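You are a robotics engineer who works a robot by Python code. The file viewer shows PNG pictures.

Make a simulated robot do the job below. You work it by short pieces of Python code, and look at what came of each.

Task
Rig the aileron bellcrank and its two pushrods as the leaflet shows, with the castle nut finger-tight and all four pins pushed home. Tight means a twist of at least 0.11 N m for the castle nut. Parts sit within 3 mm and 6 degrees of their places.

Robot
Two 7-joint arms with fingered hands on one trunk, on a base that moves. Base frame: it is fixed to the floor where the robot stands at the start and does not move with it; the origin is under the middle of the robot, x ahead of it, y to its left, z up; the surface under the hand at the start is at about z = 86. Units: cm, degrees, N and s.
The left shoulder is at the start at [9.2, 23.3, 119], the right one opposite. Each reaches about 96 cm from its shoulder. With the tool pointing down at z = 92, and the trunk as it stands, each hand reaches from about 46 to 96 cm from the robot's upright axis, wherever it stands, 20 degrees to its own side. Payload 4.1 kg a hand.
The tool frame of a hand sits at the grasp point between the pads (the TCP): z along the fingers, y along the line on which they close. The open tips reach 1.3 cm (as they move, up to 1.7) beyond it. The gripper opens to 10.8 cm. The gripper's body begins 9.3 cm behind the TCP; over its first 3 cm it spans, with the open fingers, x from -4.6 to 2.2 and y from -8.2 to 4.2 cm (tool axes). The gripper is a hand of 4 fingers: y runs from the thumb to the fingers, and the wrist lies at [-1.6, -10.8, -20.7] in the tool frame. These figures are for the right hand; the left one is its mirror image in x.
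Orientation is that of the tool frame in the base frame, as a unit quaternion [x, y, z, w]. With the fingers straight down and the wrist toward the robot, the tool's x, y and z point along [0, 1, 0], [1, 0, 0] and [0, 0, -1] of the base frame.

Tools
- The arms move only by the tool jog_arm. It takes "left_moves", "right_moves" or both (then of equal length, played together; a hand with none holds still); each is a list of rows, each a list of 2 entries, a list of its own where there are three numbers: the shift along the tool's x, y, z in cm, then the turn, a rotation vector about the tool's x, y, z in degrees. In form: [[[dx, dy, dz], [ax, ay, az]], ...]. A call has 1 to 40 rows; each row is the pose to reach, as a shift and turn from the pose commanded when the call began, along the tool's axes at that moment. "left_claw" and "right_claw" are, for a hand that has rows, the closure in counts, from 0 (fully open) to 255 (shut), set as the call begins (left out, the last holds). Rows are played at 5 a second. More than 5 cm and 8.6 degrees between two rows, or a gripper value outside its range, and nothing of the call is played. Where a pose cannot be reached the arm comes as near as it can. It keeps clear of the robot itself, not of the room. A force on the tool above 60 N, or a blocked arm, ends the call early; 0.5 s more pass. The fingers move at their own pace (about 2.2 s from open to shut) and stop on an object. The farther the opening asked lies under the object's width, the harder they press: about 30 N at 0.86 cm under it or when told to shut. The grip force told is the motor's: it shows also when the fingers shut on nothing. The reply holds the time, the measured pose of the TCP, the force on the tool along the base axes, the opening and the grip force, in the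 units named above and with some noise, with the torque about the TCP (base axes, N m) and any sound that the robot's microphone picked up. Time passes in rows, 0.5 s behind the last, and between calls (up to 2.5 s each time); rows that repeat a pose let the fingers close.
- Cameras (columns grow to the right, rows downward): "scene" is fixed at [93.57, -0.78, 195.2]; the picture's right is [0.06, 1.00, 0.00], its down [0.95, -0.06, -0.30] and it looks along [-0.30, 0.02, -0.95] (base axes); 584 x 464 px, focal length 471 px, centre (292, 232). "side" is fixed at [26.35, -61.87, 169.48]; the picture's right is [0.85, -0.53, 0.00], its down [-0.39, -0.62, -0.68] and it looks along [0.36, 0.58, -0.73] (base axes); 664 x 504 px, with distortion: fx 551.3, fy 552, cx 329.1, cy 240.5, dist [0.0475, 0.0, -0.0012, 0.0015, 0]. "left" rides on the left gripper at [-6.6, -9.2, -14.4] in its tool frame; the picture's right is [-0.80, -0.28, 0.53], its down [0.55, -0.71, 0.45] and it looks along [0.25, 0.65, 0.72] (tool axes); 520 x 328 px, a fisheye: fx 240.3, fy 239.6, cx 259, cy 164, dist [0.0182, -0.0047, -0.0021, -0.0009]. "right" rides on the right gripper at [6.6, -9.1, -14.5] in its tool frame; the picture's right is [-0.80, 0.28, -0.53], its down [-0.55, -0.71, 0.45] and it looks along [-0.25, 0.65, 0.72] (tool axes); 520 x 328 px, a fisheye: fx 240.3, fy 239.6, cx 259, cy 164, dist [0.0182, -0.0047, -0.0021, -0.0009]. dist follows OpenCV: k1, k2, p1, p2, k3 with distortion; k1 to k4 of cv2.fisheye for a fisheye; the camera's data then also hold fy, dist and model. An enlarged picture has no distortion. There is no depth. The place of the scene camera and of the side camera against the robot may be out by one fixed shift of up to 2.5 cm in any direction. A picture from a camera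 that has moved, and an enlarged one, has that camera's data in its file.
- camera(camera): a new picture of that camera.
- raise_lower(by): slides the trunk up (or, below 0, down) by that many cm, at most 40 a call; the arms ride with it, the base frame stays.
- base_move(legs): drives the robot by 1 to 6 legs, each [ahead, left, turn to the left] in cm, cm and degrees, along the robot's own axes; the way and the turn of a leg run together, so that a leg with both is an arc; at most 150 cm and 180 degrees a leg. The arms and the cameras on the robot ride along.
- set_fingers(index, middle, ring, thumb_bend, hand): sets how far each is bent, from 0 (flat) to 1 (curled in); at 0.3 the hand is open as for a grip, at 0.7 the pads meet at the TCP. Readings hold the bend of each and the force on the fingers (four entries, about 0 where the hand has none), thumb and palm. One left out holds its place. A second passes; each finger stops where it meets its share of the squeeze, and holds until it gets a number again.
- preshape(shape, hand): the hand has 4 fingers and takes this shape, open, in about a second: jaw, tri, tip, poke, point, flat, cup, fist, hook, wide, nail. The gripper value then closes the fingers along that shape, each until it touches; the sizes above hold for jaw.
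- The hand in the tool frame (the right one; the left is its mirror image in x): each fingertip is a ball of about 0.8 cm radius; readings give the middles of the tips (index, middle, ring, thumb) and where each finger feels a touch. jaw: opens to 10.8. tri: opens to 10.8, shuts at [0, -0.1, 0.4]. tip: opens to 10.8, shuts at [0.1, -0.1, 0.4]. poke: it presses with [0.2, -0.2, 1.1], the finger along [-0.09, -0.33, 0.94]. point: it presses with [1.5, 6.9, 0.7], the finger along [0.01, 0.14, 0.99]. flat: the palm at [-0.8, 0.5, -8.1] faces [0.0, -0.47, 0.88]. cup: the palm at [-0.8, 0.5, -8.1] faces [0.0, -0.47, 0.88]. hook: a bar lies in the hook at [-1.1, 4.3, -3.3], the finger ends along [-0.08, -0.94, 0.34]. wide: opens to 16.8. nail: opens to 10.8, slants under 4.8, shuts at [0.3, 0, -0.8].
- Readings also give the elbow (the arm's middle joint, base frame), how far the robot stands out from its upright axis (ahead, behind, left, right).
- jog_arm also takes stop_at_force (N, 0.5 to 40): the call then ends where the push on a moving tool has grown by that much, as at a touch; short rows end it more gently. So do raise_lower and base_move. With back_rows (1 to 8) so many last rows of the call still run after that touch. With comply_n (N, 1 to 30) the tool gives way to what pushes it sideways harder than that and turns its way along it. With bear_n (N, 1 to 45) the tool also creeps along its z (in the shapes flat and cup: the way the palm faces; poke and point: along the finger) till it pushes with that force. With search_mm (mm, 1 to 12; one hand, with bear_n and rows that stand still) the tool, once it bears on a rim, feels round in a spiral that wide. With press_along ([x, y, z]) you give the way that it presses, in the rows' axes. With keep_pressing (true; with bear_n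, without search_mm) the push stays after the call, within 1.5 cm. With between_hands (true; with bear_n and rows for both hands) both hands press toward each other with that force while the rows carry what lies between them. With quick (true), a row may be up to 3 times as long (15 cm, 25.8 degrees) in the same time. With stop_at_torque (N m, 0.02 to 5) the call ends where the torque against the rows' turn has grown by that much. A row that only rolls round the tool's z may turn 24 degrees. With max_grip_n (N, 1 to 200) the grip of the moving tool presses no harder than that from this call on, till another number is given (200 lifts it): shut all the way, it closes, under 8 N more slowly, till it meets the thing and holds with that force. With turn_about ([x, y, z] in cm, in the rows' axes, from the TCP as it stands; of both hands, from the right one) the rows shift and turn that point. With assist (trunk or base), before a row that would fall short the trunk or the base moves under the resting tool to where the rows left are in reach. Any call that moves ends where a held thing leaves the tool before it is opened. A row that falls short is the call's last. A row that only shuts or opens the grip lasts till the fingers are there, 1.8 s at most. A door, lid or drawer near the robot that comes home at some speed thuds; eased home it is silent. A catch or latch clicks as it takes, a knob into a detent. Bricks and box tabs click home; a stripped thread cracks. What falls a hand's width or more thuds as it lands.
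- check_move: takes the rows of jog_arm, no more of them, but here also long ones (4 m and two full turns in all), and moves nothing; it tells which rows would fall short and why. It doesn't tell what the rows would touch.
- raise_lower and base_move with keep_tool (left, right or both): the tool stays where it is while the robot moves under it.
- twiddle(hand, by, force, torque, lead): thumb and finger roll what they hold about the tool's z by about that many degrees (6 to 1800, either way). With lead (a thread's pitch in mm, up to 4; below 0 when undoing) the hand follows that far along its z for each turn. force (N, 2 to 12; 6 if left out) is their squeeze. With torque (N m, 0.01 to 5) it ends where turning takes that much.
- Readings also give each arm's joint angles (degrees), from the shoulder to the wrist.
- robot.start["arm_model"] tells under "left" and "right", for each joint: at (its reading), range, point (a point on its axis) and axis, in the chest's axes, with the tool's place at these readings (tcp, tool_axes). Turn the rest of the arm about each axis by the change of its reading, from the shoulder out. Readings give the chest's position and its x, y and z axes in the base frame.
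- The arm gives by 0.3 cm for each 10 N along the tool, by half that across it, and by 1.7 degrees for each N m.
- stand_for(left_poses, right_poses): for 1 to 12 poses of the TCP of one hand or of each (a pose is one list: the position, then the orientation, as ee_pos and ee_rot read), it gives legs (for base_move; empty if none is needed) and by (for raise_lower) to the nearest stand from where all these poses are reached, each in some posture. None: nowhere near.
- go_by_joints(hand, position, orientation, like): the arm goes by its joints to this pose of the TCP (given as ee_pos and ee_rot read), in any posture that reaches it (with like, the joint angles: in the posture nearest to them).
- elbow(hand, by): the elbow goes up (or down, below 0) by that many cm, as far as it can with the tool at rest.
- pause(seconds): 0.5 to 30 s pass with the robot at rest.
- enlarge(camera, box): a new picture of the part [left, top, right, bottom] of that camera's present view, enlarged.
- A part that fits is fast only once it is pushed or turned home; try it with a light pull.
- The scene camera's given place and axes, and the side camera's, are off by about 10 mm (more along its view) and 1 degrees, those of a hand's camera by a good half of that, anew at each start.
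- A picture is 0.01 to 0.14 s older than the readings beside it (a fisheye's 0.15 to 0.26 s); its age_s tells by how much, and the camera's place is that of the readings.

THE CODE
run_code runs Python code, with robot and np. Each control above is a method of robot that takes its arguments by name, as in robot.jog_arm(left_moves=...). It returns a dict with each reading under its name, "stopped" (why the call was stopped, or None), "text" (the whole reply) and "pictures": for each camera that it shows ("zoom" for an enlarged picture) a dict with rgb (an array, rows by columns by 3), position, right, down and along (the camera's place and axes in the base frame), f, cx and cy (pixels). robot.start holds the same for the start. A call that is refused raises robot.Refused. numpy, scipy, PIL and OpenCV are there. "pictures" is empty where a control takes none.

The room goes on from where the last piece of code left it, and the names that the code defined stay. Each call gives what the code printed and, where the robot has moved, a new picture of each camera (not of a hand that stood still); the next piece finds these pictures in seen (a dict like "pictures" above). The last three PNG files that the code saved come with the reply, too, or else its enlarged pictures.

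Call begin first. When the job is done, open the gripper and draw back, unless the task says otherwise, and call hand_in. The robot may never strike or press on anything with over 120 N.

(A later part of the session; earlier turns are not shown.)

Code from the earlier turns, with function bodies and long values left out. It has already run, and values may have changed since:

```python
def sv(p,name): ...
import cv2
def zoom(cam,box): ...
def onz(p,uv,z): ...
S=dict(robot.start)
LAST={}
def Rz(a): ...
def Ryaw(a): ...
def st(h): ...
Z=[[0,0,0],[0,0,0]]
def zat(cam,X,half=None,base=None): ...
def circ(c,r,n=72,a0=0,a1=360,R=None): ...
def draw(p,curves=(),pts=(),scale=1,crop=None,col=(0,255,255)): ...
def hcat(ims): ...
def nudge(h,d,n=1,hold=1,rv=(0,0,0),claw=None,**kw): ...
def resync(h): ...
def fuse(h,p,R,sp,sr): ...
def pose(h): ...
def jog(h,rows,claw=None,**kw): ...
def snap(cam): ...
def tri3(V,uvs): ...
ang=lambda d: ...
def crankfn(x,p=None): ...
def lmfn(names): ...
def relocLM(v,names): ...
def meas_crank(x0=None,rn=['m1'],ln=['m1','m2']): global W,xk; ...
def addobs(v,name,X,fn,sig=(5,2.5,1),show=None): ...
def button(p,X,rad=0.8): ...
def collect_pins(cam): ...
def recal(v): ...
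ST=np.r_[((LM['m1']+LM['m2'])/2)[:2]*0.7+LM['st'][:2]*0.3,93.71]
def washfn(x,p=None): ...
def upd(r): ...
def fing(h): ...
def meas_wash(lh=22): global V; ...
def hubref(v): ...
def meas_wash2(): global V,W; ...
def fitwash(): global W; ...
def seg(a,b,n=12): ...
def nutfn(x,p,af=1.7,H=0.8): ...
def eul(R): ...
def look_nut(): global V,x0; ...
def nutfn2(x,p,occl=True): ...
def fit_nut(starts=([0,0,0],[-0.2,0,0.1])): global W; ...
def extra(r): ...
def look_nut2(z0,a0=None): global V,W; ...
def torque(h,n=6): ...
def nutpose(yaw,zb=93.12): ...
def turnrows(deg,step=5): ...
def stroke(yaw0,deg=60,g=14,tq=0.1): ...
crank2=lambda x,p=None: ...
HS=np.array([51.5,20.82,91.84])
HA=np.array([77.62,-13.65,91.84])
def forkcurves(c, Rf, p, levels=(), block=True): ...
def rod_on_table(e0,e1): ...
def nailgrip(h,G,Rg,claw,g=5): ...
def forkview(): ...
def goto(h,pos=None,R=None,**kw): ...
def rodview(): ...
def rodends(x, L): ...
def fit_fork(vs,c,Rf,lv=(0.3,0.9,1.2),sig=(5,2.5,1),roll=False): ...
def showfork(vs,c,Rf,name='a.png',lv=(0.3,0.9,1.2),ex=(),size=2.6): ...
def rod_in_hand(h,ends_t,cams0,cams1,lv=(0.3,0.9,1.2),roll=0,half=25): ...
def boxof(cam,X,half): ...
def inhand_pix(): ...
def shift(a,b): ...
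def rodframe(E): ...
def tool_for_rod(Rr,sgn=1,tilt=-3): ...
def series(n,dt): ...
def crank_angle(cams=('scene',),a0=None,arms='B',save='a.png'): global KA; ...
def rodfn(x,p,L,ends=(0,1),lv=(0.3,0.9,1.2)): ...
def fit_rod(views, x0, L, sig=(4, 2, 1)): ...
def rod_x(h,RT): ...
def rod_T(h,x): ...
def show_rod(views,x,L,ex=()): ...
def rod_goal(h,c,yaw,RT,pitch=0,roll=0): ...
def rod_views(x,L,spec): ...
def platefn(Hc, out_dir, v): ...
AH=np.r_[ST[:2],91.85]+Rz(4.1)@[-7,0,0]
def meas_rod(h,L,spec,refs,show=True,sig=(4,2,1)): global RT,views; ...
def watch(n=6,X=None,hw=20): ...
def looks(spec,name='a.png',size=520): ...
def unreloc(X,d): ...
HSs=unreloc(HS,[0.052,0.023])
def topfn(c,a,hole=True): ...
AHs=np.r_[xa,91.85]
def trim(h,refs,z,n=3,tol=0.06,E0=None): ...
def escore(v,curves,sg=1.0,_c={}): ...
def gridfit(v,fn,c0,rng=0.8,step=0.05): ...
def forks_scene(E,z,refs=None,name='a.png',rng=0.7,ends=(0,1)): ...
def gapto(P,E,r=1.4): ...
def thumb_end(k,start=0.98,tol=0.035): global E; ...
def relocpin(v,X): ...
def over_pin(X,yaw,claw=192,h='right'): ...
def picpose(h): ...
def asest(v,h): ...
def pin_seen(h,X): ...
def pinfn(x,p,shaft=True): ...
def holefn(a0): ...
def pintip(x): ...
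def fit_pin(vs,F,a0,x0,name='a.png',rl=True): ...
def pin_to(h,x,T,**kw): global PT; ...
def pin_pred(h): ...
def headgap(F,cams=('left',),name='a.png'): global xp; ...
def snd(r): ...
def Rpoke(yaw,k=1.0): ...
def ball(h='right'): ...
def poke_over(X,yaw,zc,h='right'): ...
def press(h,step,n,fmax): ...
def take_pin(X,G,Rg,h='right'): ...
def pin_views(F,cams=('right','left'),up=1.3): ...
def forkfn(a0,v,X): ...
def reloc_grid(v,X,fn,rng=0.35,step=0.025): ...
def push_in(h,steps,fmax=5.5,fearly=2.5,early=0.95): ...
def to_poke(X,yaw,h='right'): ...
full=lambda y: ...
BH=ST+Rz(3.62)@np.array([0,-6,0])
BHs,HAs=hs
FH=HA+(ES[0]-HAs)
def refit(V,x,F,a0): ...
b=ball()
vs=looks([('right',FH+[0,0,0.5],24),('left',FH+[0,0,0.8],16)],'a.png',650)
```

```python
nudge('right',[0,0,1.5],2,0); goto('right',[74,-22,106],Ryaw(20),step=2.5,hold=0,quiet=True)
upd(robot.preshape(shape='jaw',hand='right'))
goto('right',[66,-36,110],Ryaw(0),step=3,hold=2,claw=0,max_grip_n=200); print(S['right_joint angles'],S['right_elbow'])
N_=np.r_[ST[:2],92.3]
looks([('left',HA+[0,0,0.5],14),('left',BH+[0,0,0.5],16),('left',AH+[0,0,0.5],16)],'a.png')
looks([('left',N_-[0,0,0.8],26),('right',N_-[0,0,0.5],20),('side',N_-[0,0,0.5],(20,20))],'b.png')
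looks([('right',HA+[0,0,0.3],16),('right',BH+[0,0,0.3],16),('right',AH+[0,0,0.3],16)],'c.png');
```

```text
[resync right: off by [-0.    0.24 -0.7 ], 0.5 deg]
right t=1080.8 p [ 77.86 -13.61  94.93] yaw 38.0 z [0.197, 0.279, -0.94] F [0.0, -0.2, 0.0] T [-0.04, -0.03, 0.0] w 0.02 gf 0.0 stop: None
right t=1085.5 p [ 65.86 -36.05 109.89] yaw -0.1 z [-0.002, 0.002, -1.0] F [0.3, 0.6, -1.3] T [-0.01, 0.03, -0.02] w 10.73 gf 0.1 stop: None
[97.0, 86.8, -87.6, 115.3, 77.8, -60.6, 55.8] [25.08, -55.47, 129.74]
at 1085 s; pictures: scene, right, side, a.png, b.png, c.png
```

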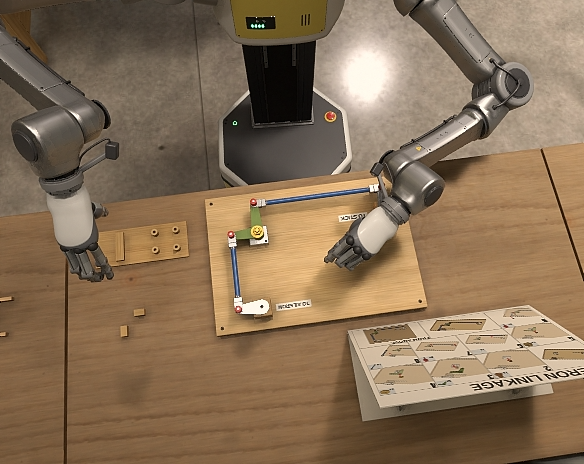

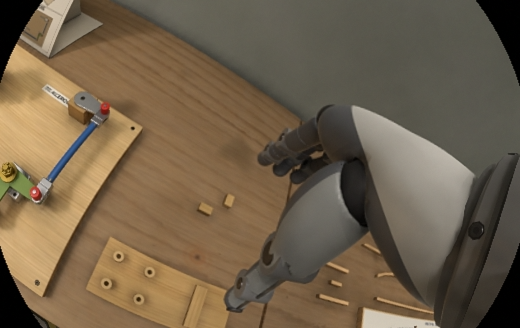

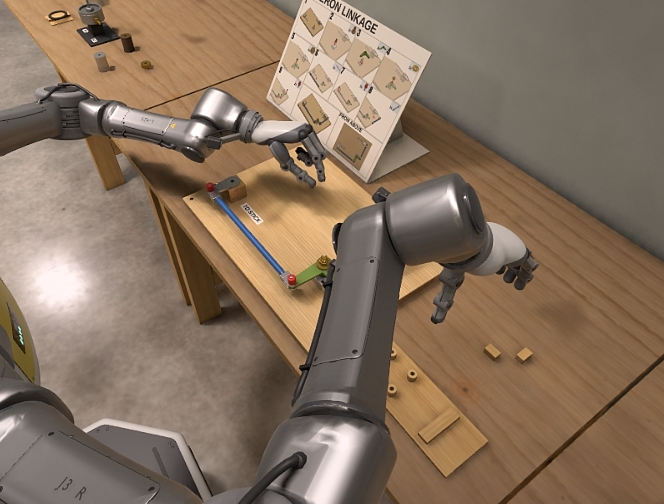

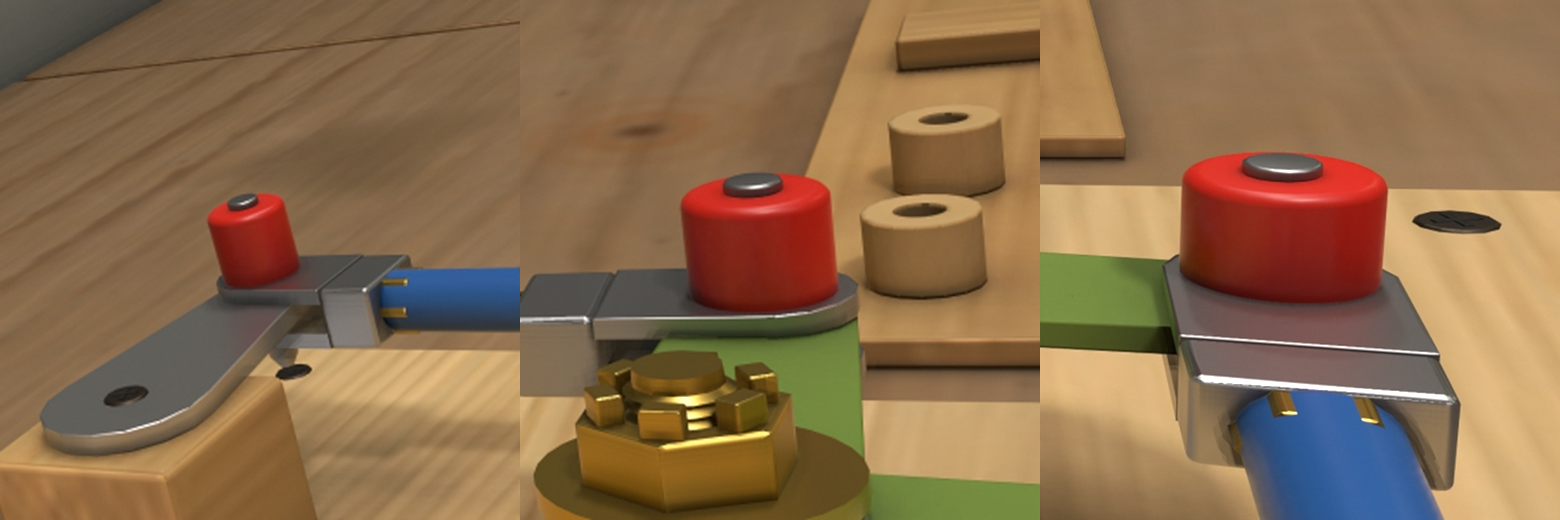

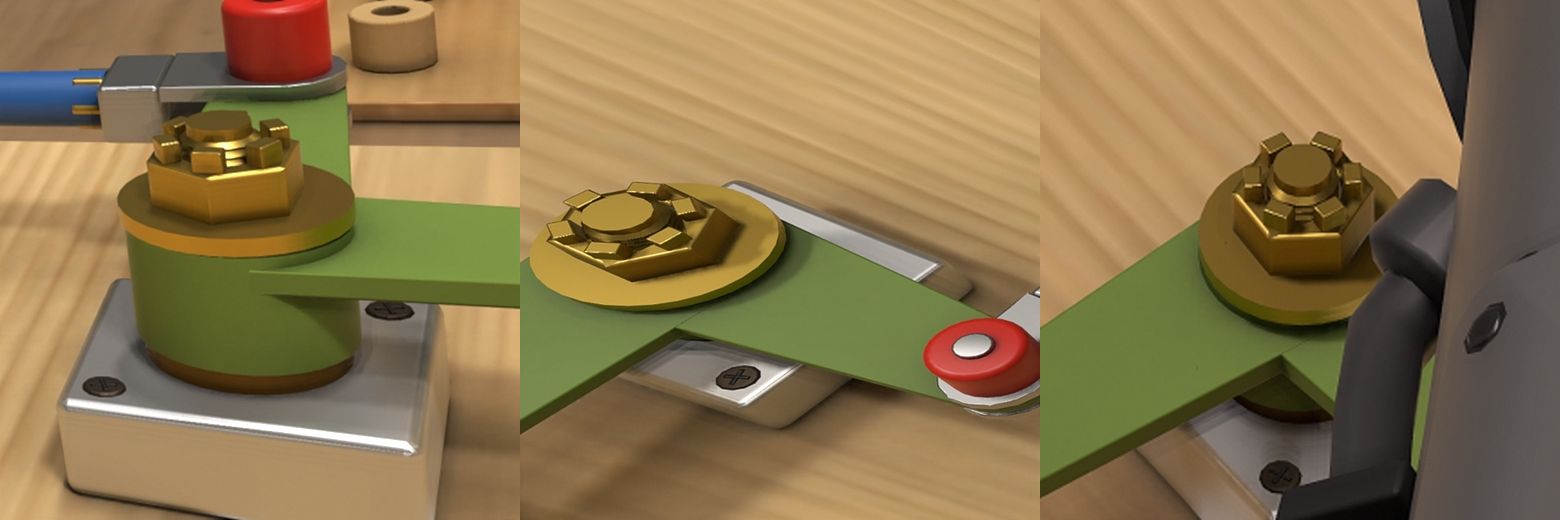

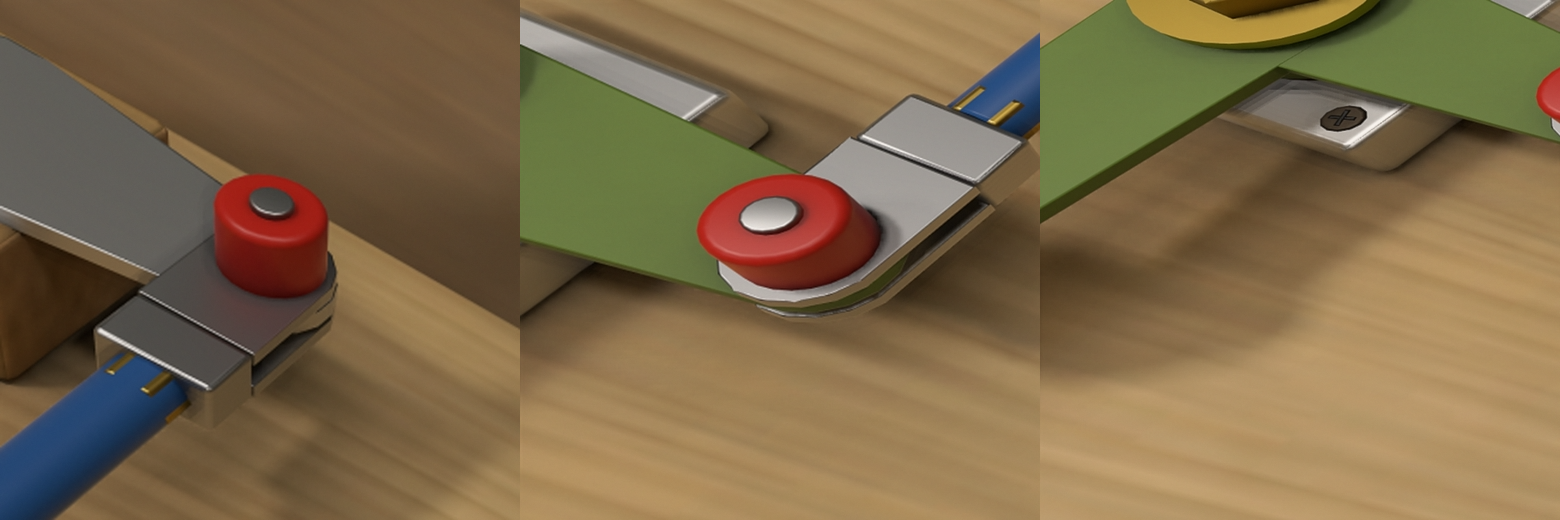

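```python
pl,Rl=pose('left')
goto('left',pl+[-2,2,9],Rl,step=2.5,hold=0,quiet=True)
goto('left',[58,36,110],Rz(-10)@Rl,step=3,hold=1,quiet=True)
upd(robot.preshape(shape='jaw',hand='left')); jog('left',[Z]*6,0,max_grip_n=200); st('left')
goto('right',[58,-42,110],Ryaw(-10),step=3,hold=2); upd(robot.pause(seconds=2))
looks([('left',HS+[0,0,0.5],20),('side',HS+[0,0,0.5],(16,16)),('scene',HS+[0,0,0.5],(16,16))],'a.png')
snap('scene'); snap('side'); sv(np.ascontiguousarray(zoom('scene',[190,160,440,350])['rgb'][::-1,::-1]),'b.png')
sv(zoom('side',[290,85,385,180])['rgb'],'c.png')
for nm,X in [('stick',HSs),('crankA',AHs),('crankB',BHs),('aileron',HAs)]:
    Xb=np.r_[X[:2],93.72]; v=zat('scene',Xb); b=button(v,Xb)
    print(nm,None if b is None else onz(v,(b[1]+0.5,b[2]+0.5),93.72)-Xb)
```

```text
left t=1091.6 p [ 58.07  35.95 109.95] yaw -42.2 z [0.111, -0.662, -0.741] F [0.4, -0.2, 0.4] T [0.06, 0.02, 0.01] w 10.5 gf 0.0 stop: None
right t=1093.1 p [ 58.1  -42.04 109.99] yaw -9.9 z [0.004, -0.002, -1.0] F [0.1, -1.2, -0.9] T [0.03, 0.01, -0.01] w 10.73 gf 0.1 stop: None
stick None
crankA [-0.05 -0.04  0.  ]
crankB [0.06 0.04 0.  ]
aileron [0.04 0.02 0.  ]
at 1095 s; pictures: scene, right, left, side, a.png, b.png, c.png
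```

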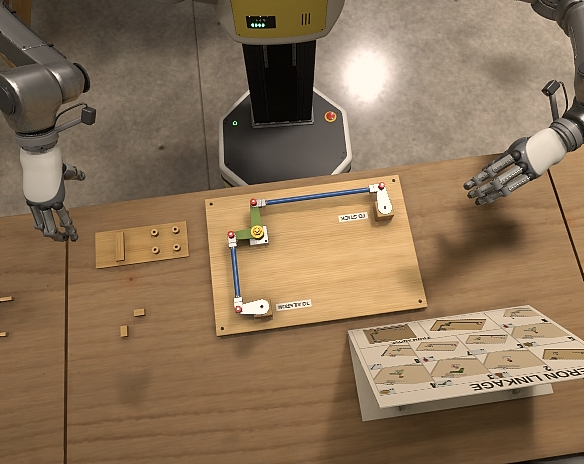

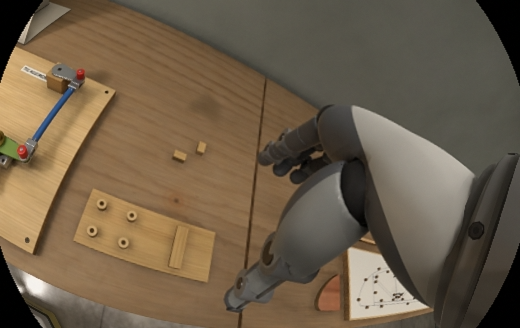

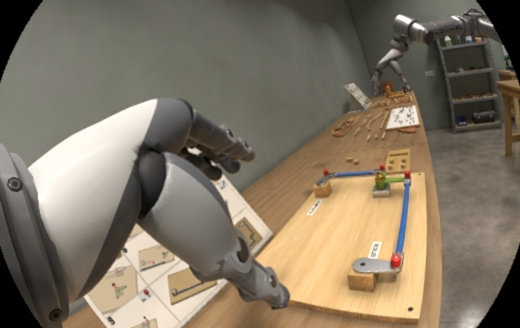

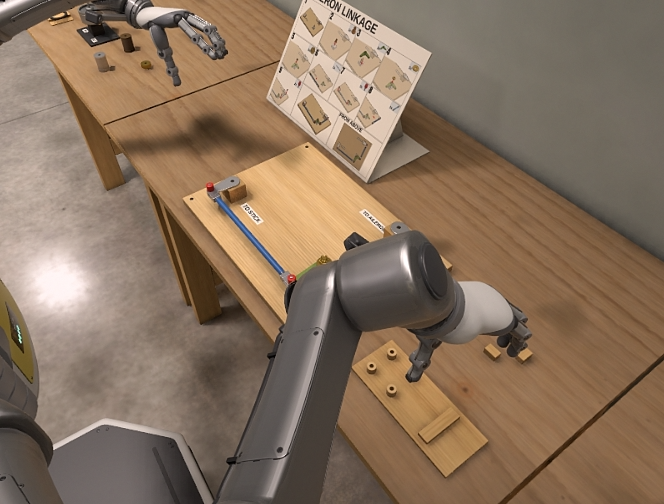

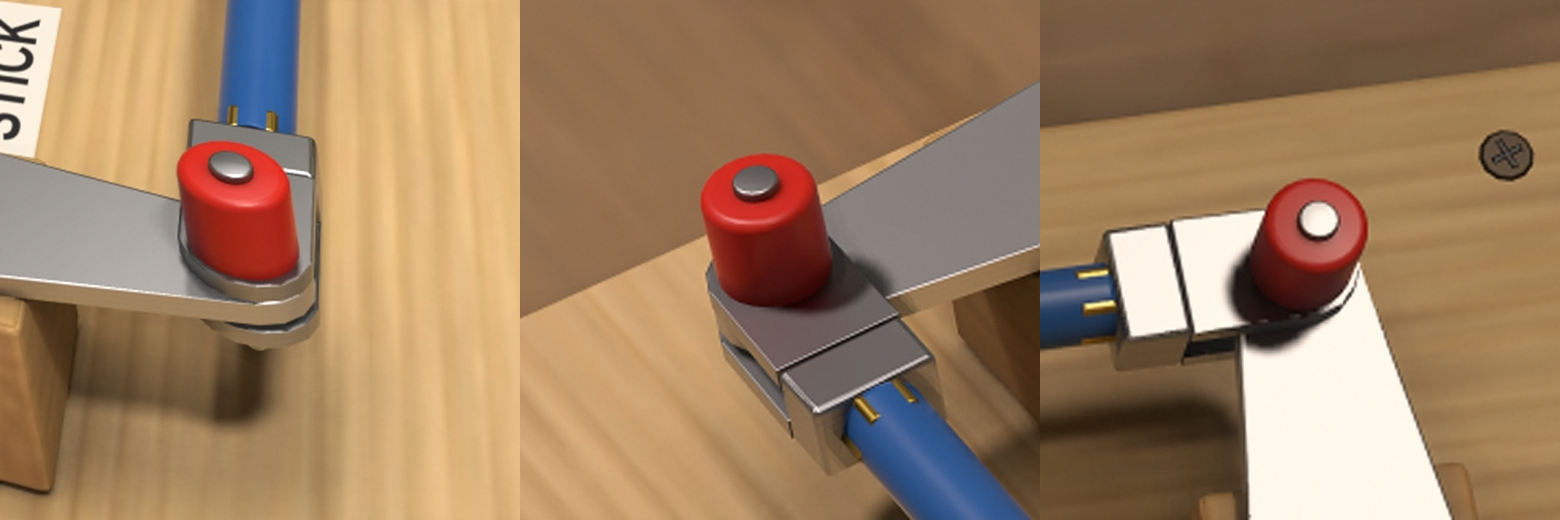

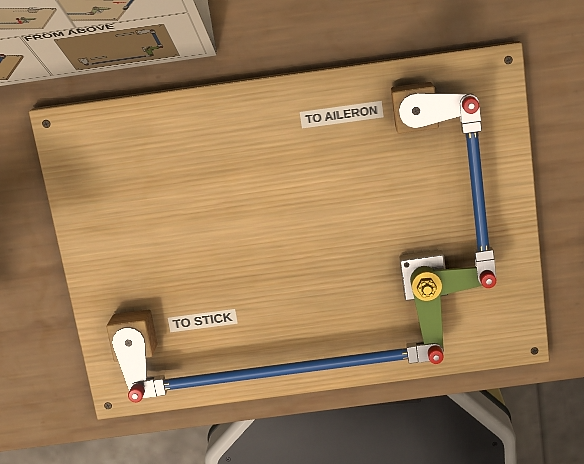

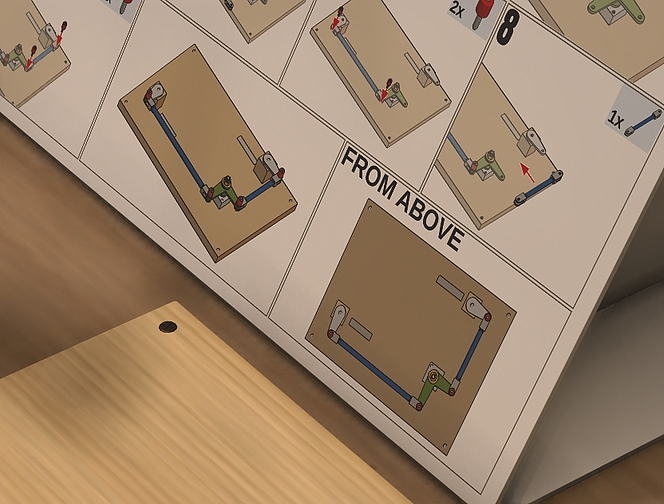

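```python
upd(robot.pause(seconds=1)); st('left'); st('right'); print(snd(LAST))
snap('scene')
looks([('scene',X+[0,0,0.8],(14,14)) for X in (HS,AH,BH,HA)],'a.png',390)
sv(np.ascontiguousarray(zoom('scene',[190,160,440,350])['rgb'][::-1,::-1]),'b.png')
```

```text
left t=1096.1 p [ 58.08  35.96 109.92] yaw -42.3 z [0.108, -0.662, -0.742] F [-0.7, -0.3, 0.2] T [0.03, 0.01, 0.01] w 10.5 gf 0.2 stop: None
right t=1096.1 p [ 58.1  -42.04 109.99] yaw -9.9 z [0.004, -0.002, -1.0] F [-0.3, 0.3, 1.1] T [0.0, -0.01, 0.04] w 10.73 gf 0.1 stop: None
[]
at 1096 s; pictures: scene, side, a.png, b.png
```

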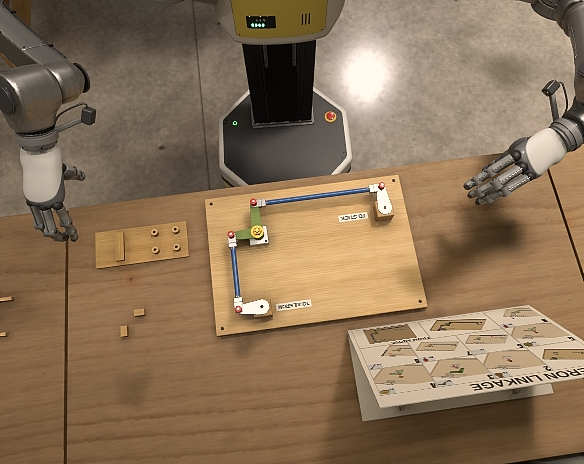

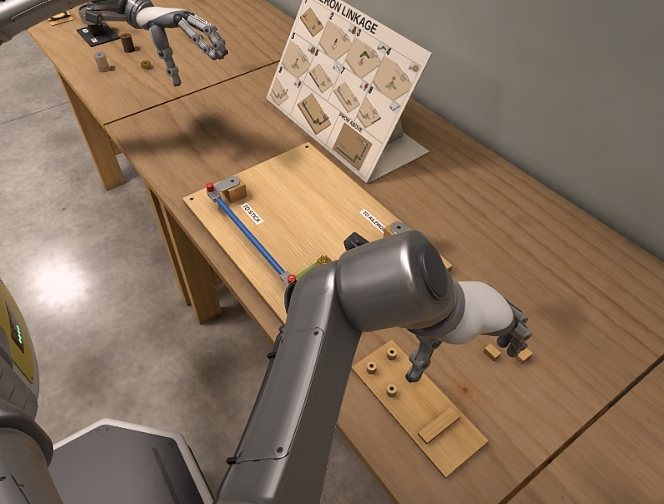

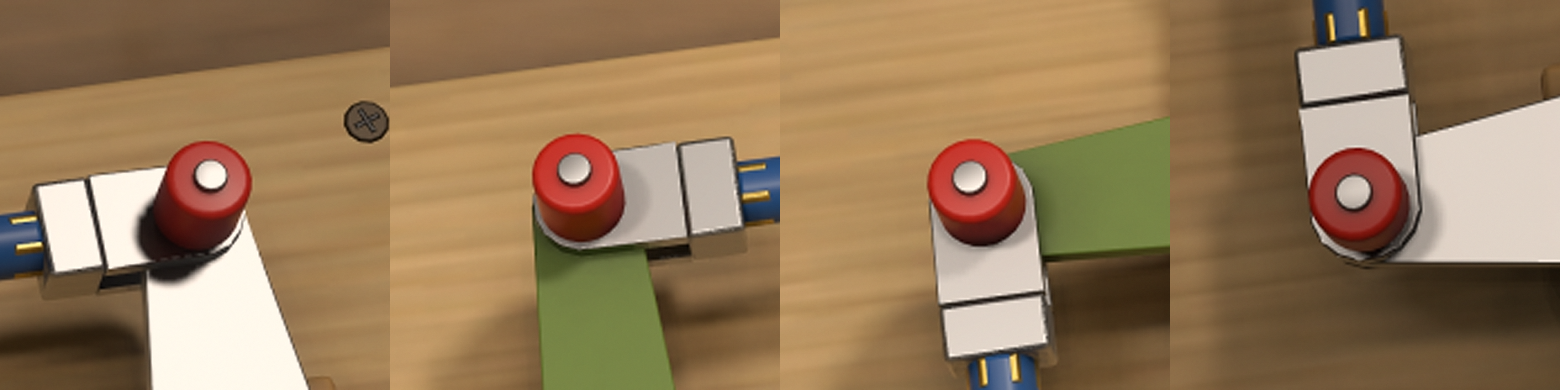

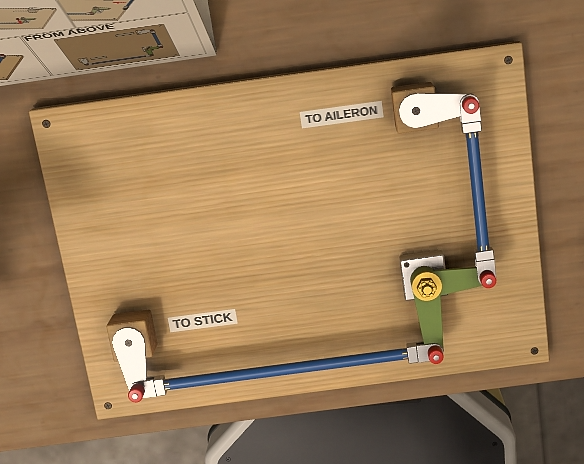

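Request:
hand_in()

```text
Handed in.
```

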